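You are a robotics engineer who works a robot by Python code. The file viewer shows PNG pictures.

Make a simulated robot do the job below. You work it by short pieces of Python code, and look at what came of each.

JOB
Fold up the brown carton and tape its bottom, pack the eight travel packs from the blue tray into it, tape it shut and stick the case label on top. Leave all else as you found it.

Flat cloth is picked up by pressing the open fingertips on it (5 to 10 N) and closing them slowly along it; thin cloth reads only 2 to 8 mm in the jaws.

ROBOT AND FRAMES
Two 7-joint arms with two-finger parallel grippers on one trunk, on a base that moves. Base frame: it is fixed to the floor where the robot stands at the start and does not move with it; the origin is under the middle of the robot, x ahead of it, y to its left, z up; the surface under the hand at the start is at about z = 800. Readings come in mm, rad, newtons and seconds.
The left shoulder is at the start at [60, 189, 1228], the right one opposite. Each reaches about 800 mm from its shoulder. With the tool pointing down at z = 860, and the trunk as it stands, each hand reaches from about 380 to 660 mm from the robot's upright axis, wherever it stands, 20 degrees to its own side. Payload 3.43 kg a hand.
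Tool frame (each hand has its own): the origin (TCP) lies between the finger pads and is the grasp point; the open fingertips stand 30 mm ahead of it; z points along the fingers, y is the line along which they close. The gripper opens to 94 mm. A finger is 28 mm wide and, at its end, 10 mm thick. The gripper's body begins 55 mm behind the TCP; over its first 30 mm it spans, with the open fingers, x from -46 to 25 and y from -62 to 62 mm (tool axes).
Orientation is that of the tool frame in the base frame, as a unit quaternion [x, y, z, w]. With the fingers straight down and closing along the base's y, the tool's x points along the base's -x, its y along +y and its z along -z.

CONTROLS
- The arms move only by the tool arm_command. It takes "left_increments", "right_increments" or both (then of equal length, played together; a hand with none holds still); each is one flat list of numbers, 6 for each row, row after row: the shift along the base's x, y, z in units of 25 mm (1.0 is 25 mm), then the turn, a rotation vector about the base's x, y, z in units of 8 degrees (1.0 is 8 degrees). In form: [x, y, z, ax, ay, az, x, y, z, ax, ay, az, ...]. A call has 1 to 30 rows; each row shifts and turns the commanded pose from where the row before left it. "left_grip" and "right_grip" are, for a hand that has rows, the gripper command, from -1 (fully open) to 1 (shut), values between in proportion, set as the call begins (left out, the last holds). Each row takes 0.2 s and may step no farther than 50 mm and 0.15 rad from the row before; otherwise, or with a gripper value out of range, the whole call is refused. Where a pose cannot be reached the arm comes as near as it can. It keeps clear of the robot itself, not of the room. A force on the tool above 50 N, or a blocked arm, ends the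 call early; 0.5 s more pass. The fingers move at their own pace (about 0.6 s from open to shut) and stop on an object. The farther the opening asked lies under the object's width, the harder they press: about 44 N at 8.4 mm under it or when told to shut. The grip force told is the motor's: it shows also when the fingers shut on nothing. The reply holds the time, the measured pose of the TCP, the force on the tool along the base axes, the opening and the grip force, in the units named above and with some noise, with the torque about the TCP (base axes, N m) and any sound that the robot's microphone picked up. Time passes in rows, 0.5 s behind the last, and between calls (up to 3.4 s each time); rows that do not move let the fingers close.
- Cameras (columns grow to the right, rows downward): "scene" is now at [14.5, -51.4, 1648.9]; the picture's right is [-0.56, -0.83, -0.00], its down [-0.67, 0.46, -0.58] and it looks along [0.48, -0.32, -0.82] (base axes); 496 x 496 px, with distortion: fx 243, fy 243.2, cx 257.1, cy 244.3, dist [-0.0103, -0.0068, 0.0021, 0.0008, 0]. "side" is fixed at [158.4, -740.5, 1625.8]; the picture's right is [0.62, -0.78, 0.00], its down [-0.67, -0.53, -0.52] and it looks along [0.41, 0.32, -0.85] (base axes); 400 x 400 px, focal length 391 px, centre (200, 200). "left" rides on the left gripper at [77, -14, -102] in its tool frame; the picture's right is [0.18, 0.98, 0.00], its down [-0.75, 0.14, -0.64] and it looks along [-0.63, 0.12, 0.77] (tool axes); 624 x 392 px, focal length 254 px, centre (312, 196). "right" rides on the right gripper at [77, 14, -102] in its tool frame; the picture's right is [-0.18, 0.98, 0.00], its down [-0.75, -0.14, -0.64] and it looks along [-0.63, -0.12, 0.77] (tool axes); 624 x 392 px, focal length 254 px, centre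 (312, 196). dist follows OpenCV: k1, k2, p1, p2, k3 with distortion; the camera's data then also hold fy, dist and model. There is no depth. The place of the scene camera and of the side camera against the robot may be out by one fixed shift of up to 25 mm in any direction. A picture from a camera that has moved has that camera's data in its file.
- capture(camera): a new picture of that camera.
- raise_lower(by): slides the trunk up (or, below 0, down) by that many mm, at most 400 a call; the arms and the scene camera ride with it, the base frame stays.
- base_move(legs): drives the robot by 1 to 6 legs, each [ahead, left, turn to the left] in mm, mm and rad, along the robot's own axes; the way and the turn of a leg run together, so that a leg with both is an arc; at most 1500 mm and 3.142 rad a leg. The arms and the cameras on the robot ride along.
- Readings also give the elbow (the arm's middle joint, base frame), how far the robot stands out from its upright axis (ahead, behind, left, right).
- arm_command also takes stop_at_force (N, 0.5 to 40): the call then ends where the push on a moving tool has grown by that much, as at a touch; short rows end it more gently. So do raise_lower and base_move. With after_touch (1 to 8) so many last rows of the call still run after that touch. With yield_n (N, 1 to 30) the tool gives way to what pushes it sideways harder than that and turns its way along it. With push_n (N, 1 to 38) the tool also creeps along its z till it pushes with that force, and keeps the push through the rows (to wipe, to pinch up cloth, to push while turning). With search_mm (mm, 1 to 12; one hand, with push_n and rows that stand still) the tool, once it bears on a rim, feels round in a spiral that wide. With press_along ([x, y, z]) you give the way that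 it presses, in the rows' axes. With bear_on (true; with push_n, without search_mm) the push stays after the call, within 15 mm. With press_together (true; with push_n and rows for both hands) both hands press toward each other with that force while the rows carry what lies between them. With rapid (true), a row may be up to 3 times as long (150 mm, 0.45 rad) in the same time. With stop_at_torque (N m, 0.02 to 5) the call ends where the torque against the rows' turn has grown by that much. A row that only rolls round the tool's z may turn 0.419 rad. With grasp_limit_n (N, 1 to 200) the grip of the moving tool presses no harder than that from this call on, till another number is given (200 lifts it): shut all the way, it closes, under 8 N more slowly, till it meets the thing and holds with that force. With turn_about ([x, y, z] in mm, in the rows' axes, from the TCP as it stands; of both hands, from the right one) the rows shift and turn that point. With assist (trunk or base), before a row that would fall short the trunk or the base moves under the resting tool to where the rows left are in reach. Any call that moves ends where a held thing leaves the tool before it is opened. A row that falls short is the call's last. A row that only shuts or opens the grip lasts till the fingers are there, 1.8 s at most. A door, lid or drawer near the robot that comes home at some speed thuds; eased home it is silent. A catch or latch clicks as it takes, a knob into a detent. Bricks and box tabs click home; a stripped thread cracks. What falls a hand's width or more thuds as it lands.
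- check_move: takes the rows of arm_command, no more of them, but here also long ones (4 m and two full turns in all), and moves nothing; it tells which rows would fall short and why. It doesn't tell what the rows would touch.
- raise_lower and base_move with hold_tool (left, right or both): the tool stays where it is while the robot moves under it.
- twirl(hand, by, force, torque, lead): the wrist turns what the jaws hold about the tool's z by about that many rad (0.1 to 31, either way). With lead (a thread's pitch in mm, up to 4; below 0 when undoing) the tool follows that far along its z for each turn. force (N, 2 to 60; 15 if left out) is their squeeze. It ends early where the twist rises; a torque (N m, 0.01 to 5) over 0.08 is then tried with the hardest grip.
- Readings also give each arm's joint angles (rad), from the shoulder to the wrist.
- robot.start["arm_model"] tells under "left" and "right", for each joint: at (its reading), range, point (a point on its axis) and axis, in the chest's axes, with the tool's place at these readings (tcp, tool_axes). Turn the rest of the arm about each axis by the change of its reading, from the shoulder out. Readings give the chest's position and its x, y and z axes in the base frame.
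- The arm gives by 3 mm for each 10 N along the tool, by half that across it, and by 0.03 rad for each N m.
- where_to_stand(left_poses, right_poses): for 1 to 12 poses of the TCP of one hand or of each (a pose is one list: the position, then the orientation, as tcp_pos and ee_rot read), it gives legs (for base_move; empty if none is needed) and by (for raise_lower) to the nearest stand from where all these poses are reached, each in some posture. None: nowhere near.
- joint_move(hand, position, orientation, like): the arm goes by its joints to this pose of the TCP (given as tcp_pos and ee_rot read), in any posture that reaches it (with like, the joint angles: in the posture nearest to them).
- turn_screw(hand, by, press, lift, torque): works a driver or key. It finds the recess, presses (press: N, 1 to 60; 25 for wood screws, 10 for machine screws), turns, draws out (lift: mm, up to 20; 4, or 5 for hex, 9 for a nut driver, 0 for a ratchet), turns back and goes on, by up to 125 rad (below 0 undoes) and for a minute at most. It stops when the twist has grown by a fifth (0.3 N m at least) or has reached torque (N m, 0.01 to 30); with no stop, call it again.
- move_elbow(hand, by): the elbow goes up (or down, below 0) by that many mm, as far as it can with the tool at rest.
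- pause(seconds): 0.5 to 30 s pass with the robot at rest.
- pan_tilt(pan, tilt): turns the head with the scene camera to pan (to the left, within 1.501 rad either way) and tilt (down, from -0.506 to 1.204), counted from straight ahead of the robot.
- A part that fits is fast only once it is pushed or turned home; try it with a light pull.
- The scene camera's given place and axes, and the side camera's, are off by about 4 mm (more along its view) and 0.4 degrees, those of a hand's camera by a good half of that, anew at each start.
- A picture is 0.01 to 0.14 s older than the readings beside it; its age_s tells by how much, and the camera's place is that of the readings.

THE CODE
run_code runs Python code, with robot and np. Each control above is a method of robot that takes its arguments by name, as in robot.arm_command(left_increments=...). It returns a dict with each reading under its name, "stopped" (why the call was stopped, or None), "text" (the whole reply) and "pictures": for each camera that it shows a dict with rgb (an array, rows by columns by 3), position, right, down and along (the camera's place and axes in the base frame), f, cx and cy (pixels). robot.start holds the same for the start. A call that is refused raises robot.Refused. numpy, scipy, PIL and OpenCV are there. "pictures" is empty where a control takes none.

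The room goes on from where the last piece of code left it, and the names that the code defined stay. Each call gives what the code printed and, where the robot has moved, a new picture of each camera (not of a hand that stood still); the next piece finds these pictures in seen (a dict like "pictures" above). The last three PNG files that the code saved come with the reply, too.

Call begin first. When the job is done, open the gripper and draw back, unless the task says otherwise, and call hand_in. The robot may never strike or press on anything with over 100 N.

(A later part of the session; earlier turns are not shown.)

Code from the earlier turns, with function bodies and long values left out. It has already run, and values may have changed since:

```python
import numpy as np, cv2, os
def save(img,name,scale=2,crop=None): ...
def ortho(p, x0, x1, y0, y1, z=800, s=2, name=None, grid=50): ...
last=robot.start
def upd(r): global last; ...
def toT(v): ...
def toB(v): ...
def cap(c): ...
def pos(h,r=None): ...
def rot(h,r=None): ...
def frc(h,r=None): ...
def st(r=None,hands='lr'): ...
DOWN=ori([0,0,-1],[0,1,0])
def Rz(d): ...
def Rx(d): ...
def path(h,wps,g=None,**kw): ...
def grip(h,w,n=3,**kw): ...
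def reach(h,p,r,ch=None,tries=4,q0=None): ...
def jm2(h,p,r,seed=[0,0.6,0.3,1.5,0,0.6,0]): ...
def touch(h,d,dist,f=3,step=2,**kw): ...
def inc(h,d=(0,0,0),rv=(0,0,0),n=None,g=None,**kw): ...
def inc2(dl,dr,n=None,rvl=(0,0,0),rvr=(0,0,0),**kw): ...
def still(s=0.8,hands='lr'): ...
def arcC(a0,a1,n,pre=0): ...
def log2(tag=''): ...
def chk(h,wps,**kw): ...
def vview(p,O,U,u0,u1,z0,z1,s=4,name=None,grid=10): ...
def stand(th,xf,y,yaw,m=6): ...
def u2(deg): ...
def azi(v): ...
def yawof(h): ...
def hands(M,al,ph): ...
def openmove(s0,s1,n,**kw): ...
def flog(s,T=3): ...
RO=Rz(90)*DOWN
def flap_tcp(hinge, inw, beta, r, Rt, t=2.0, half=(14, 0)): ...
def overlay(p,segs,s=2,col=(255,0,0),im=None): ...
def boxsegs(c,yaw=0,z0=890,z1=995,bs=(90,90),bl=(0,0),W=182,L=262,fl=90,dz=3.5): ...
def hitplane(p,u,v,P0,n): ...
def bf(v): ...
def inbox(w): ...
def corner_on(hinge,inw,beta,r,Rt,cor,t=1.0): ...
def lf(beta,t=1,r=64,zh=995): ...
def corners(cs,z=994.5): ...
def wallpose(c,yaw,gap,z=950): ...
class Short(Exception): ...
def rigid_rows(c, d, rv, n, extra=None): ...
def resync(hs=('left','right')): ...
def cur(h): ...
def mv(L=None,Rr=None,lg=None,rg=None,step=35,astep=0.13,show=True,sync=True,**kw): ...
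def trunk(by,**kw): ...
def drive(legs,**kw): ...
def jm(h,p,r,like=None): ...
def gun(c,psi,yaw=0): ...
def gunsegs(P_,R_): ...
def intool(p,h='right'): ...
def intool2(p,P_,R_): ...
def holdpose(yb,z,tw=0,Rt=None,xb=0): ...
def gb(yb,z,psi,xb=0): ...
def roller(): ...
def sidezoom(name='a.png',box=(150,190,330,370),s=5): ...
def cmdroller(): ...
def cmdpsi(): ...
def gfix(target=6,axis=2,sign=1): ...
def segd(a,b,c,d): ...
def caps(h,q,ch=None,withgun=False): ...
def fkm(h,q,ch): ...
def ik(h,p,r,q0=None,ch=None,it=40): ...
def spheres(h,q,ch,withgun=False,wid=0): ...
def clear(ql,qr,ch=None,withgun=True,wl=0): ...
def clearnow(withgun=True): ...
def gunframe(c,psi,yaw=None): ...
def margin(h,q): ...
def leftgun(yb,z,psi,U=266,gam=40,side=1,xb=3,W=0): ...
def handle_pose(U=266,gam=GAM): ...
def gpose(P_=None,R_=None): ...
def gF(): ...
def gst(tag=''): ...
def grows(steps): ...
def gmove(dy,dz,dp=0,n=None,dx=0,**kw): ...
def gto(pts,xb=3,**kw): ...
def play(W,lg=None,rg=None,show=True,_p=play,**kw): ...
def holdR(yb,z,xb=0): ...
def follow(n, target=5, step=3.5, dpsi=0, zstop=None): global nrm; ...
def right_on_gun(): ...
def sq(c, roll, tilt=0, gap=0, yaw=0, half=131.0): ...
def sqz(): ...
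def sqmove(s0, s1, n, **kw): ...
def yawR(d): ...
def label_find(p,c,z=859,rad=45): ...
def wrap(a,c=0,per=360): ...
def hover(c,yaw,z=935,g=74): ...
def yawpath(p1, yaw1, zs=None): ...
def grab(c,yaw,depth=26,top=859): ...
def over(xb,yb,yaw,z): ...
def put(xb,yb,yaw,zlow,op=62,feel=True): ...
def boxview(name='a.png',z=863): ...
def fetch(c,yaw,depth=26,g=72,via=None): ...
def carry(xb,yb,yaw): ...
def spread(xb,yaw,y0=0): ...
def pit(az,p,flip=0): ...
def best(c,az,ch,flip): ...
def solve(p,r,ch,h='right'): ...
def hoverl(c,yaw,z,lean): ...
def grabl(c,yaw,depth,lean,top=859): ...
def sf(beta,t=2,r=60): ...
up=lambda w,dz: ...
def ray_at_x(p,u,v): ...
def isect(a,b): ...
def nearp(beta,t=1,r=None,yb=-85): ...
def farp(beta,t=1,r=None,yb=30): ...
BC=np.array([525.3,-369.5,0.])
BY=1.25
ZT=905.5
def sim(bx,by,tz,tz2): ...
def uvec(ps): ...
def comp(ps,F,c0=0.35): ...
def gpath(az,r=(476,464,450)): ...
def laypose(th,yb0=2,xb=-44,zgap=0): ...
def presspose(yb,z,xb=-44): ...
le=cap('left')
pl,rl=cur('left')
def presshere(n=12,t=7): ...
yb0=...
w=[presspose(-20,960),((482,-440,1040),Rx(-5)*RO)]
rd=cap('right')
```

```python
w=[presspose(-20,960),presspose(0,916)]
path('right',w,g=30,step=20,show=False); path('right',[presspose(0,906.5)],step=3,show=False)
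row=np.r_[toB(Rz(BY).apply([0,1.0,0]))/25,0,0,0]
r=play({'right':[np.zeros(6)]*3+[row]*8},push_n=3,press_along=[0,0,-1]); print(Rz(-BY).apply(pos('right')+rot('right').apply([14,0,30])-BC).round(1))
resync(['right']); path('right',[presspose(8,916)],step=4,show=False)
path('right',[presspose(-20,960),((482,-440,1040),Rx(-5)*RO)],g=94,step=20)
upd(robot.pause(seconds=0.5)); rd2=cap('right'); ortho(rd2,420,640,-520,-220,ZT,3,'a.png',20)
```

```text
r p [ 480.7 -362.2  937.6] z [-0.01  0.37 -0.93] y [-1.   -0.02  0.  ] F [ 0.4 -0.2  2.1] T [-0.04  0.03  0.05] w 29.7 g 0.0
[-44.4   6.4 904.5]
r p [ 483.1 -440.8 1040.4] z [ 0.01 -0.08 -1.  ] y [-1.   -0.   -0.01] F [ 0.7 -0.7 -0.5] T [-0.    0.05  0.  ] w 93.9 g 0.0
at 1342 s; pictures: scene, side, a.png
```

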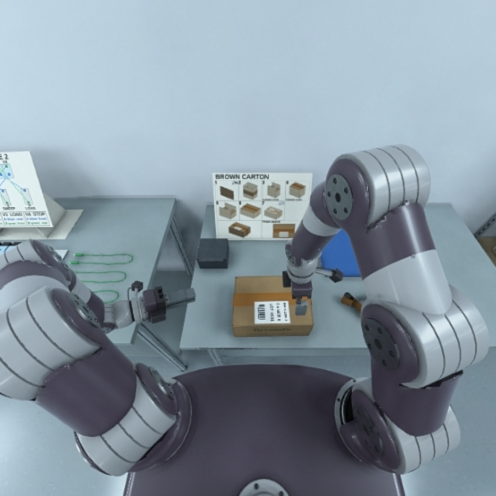

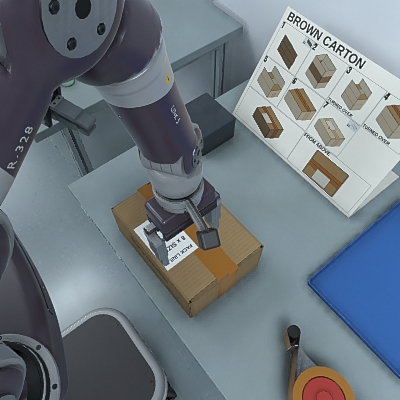

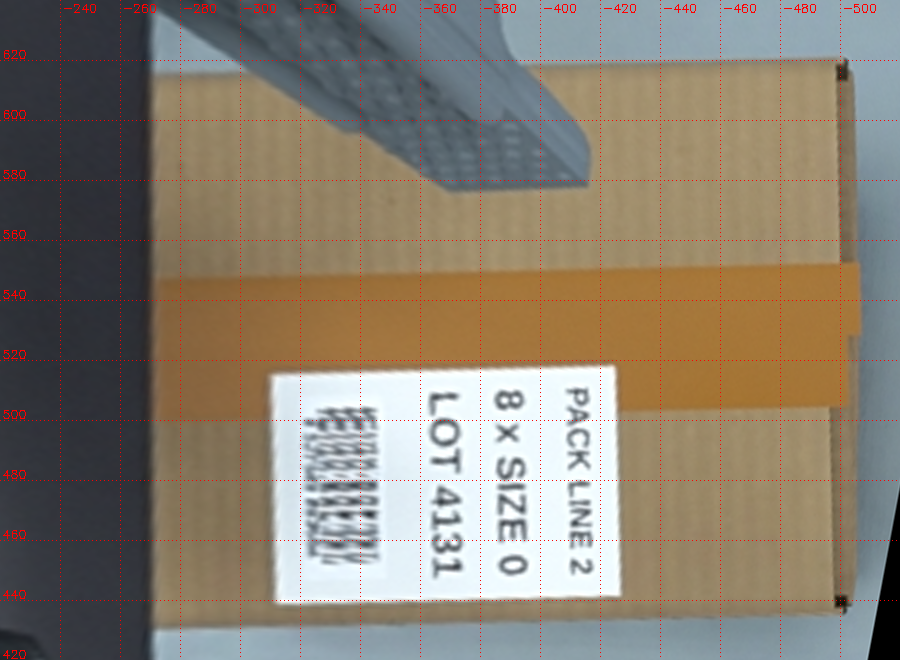

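```python
path('right',[presspose(-20,960),presspose(-46,914)],g=50,step=20,show=False); yb0=-46
for yb,op in [(-46,50),(-23,24),(23,24),(46,4)]:
    resync(['right'])
    path('right',[presspose(yb0,914)],step=4,show=False); path('right',[presspose(yb,914),presspose(yb,914)],g=op,step=10,show=False); path('right',[presspose(yb,906.5)],step=3,show=False); presshere(15,8); yb0=yb
resync(['right']); path('right',[presspose(yb0,918)],step=4,show=False)
w=[presspose(0,965),((470,-520,1050),RO),((420,-660,1090),Rz(45)*DOWN)]
if chk('right',w): path('right',w,g=94,step=22)
grip('left',94,3,show=False); upd(robot.pause(seconds=0.5))
le=cap('left'); save(le,'a.png',3,(90,0,350,190))
```

```text
press [-44.9 -45.3 904.7] [-1.4  0.8 15. ] 50.2 [] None
press [-44.8 -23.3 904.3] [-2.7  1.5 13.9] 24.0 [] None
press [-43.9  23.8 904.4] [-0.9 -0.  17.8] 24.0 [] None
press [-43.9  45.3 905.3] [-2.2  0.  17.2] 4.1 [] None
every row is in reach
r p [ 418.3 -661.9 1086.8] z [ 0. -0. -1.] y [-0.71  0.71 -0.  ] F [ 0.4 -0.6 -0.1] T [ 0.01  0.03 -0.01] w 93.8 g 0.1
at 1369 s; pictures: scene, right, left, side, a.png
```

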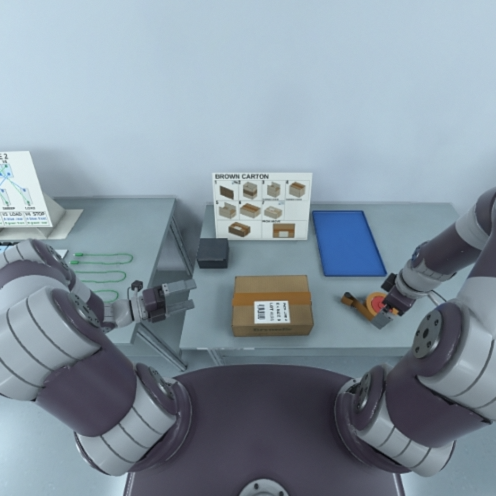

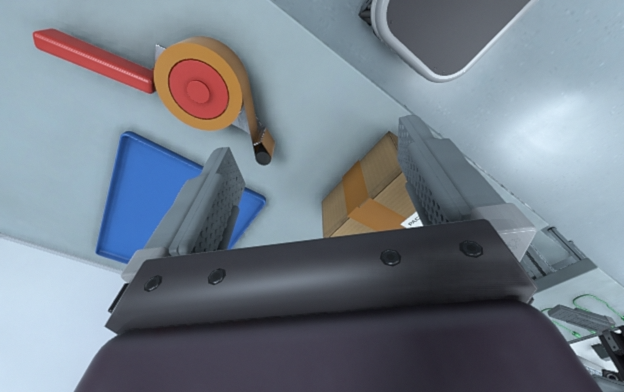

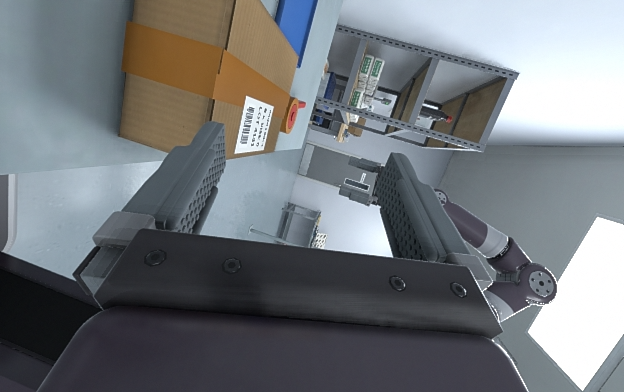

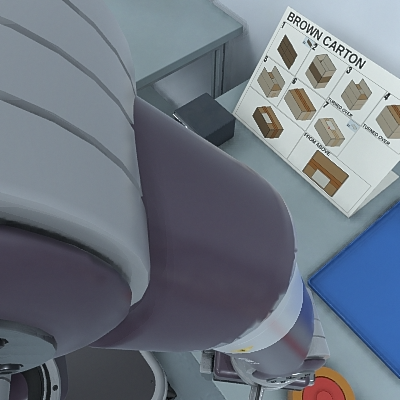

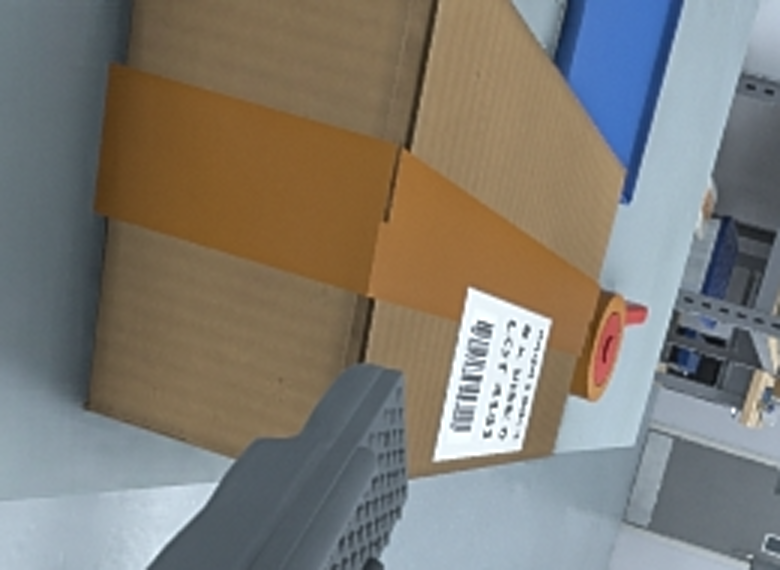

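```python
trunk(40); drive([[-170,0,0]]); upd(robot.pause(seconds=10)); st()
sd=cap('side'); s0=robot.start['pictures']['side']['rgb']
save(np.hstack([s0,sd['rgb']]),'a.png',2); save(cap('scene'),'b.png',5,(170,150,420,340))
```

```text
l p [ 467.4 -110.6 1075.5] z [ 0.42 -0.86 -0.27] y [ 0.12 -0.24  0.96] F [ 0.6 -0.3  0. ] T [ 0.01  0.02 -0.02] w 94.0 g 0.1
r p [ 419.1 -662.6 1127.5] z [-0. -0. -1.] y [-0.71  0.71 -0.  ] F [ 0.5  0.1 -0.1] T [ 0.04 -0.02  0.  ] w 93.8 g 0.0
chest [ 118. -334. 1306.]
l p [ 295.3 -111.2 1075.9] z [ 0.42 -0.87 -0.27] y [ 0.12 -0.24  0.96] F [ 0.6  0.4 -0.6] T [ 0.02 -0.04  0.  ] w 94.0 g 0.1
r p [ 246.5 -662.2 1126.6] z [-0. -0. -1.] y [-0.71  0.71 -0.  ] F [-0.3 -0.3  0.7] T [ 0.    0.   -0.02] w 93.8 g 0.0
chest [ -55. -334. 1307.] heading 0.0050000000000000044
l p [ 295.5 -111.2 1075.9] z [ 0.42 -0.87 -0.27] y [ 0.12 -0.24  0.96] F [ 0.  -0.2 -0.2] T [-0.03 -0.04  0.01] w 94.0 g 0.0
r p [ 246.7 -662.2 1126.6] z [-0. -0. -1.] y [-0.71  0.71 -0.  ] F [ 0.5  0.6 -0.2] T [ 0.01 -0.02  0.06] w 93.8 g 0.1
at 1383 s; pictures: scene, right, left, side, a.png, b.png
```

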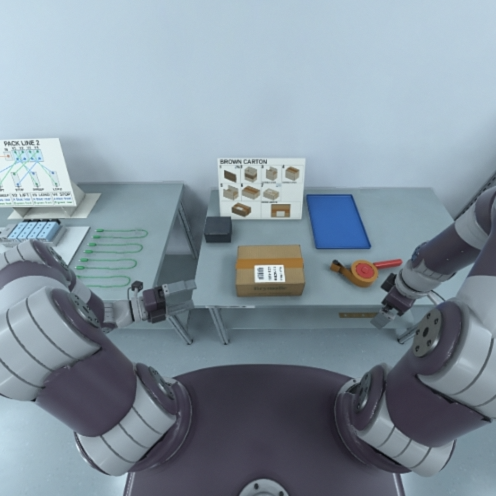

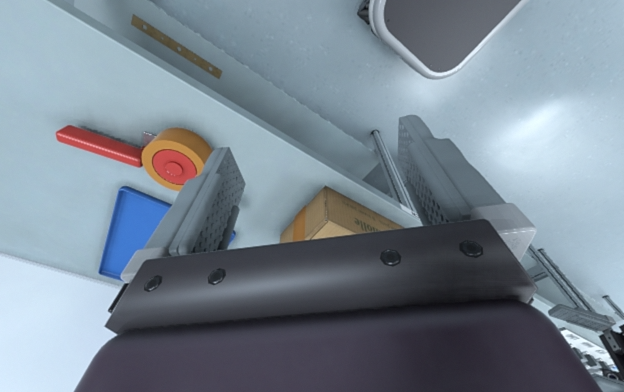

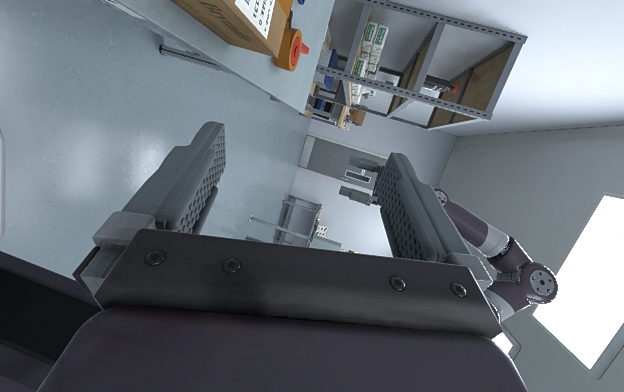

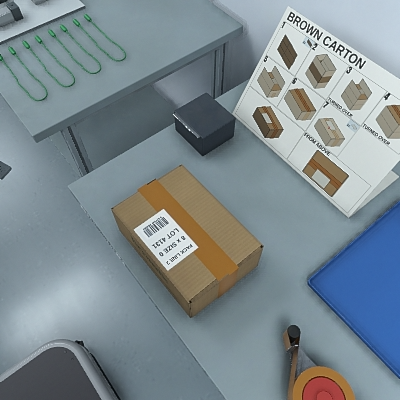

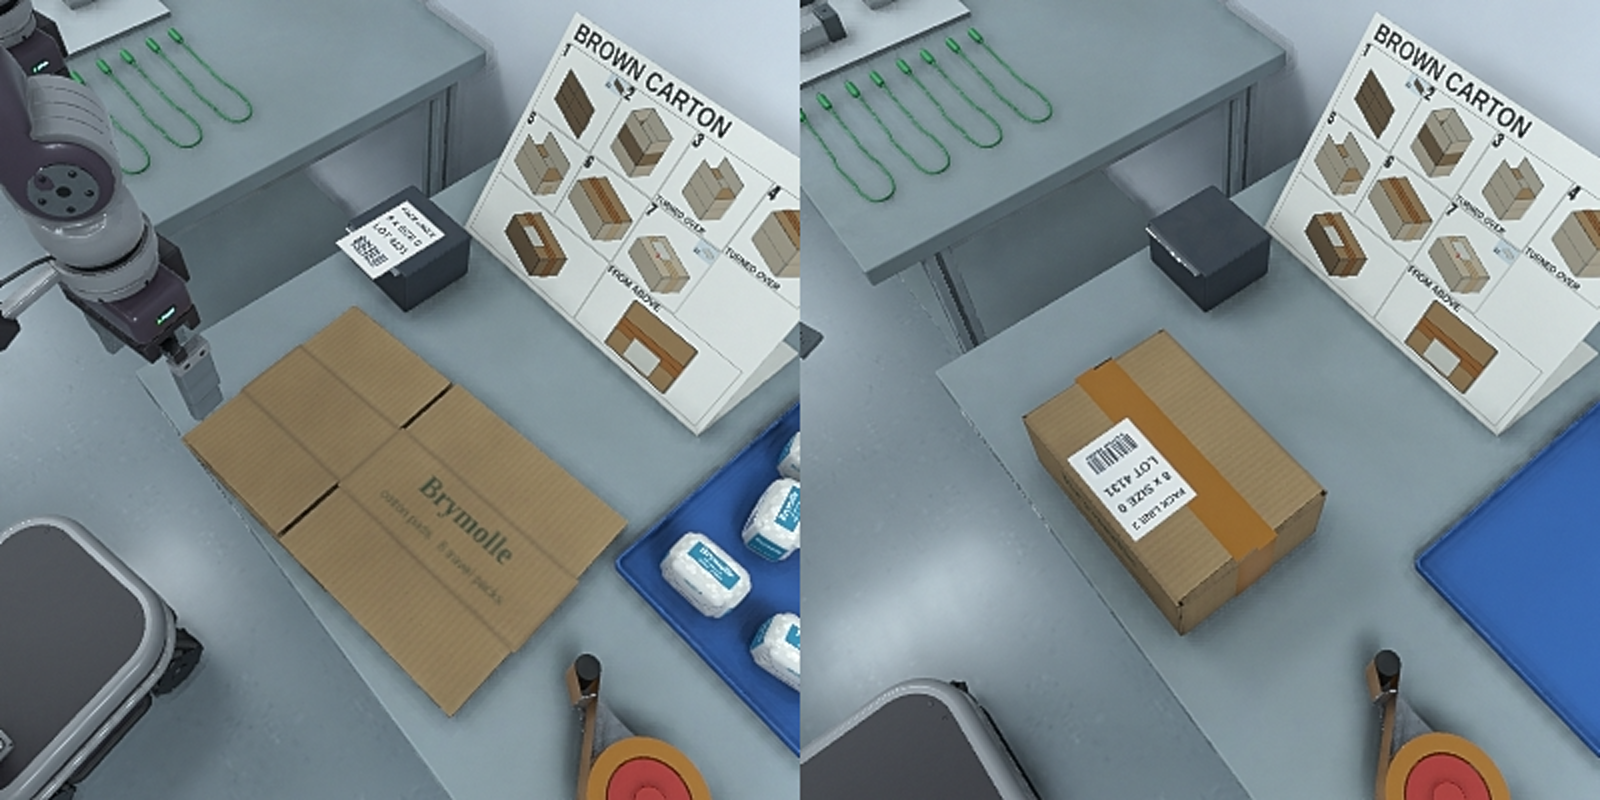

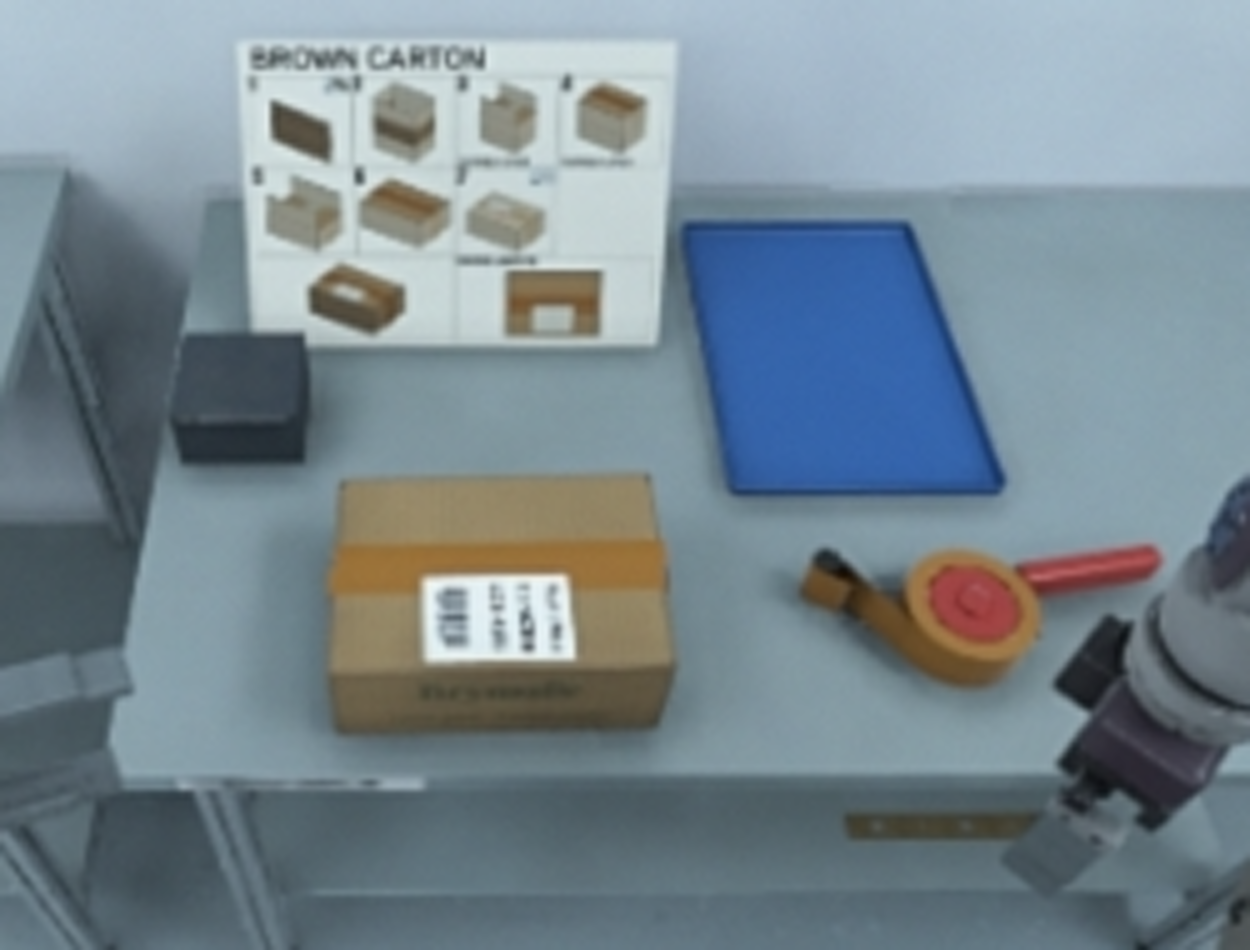

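Request:
hand_in()

```text
Handed in.
```

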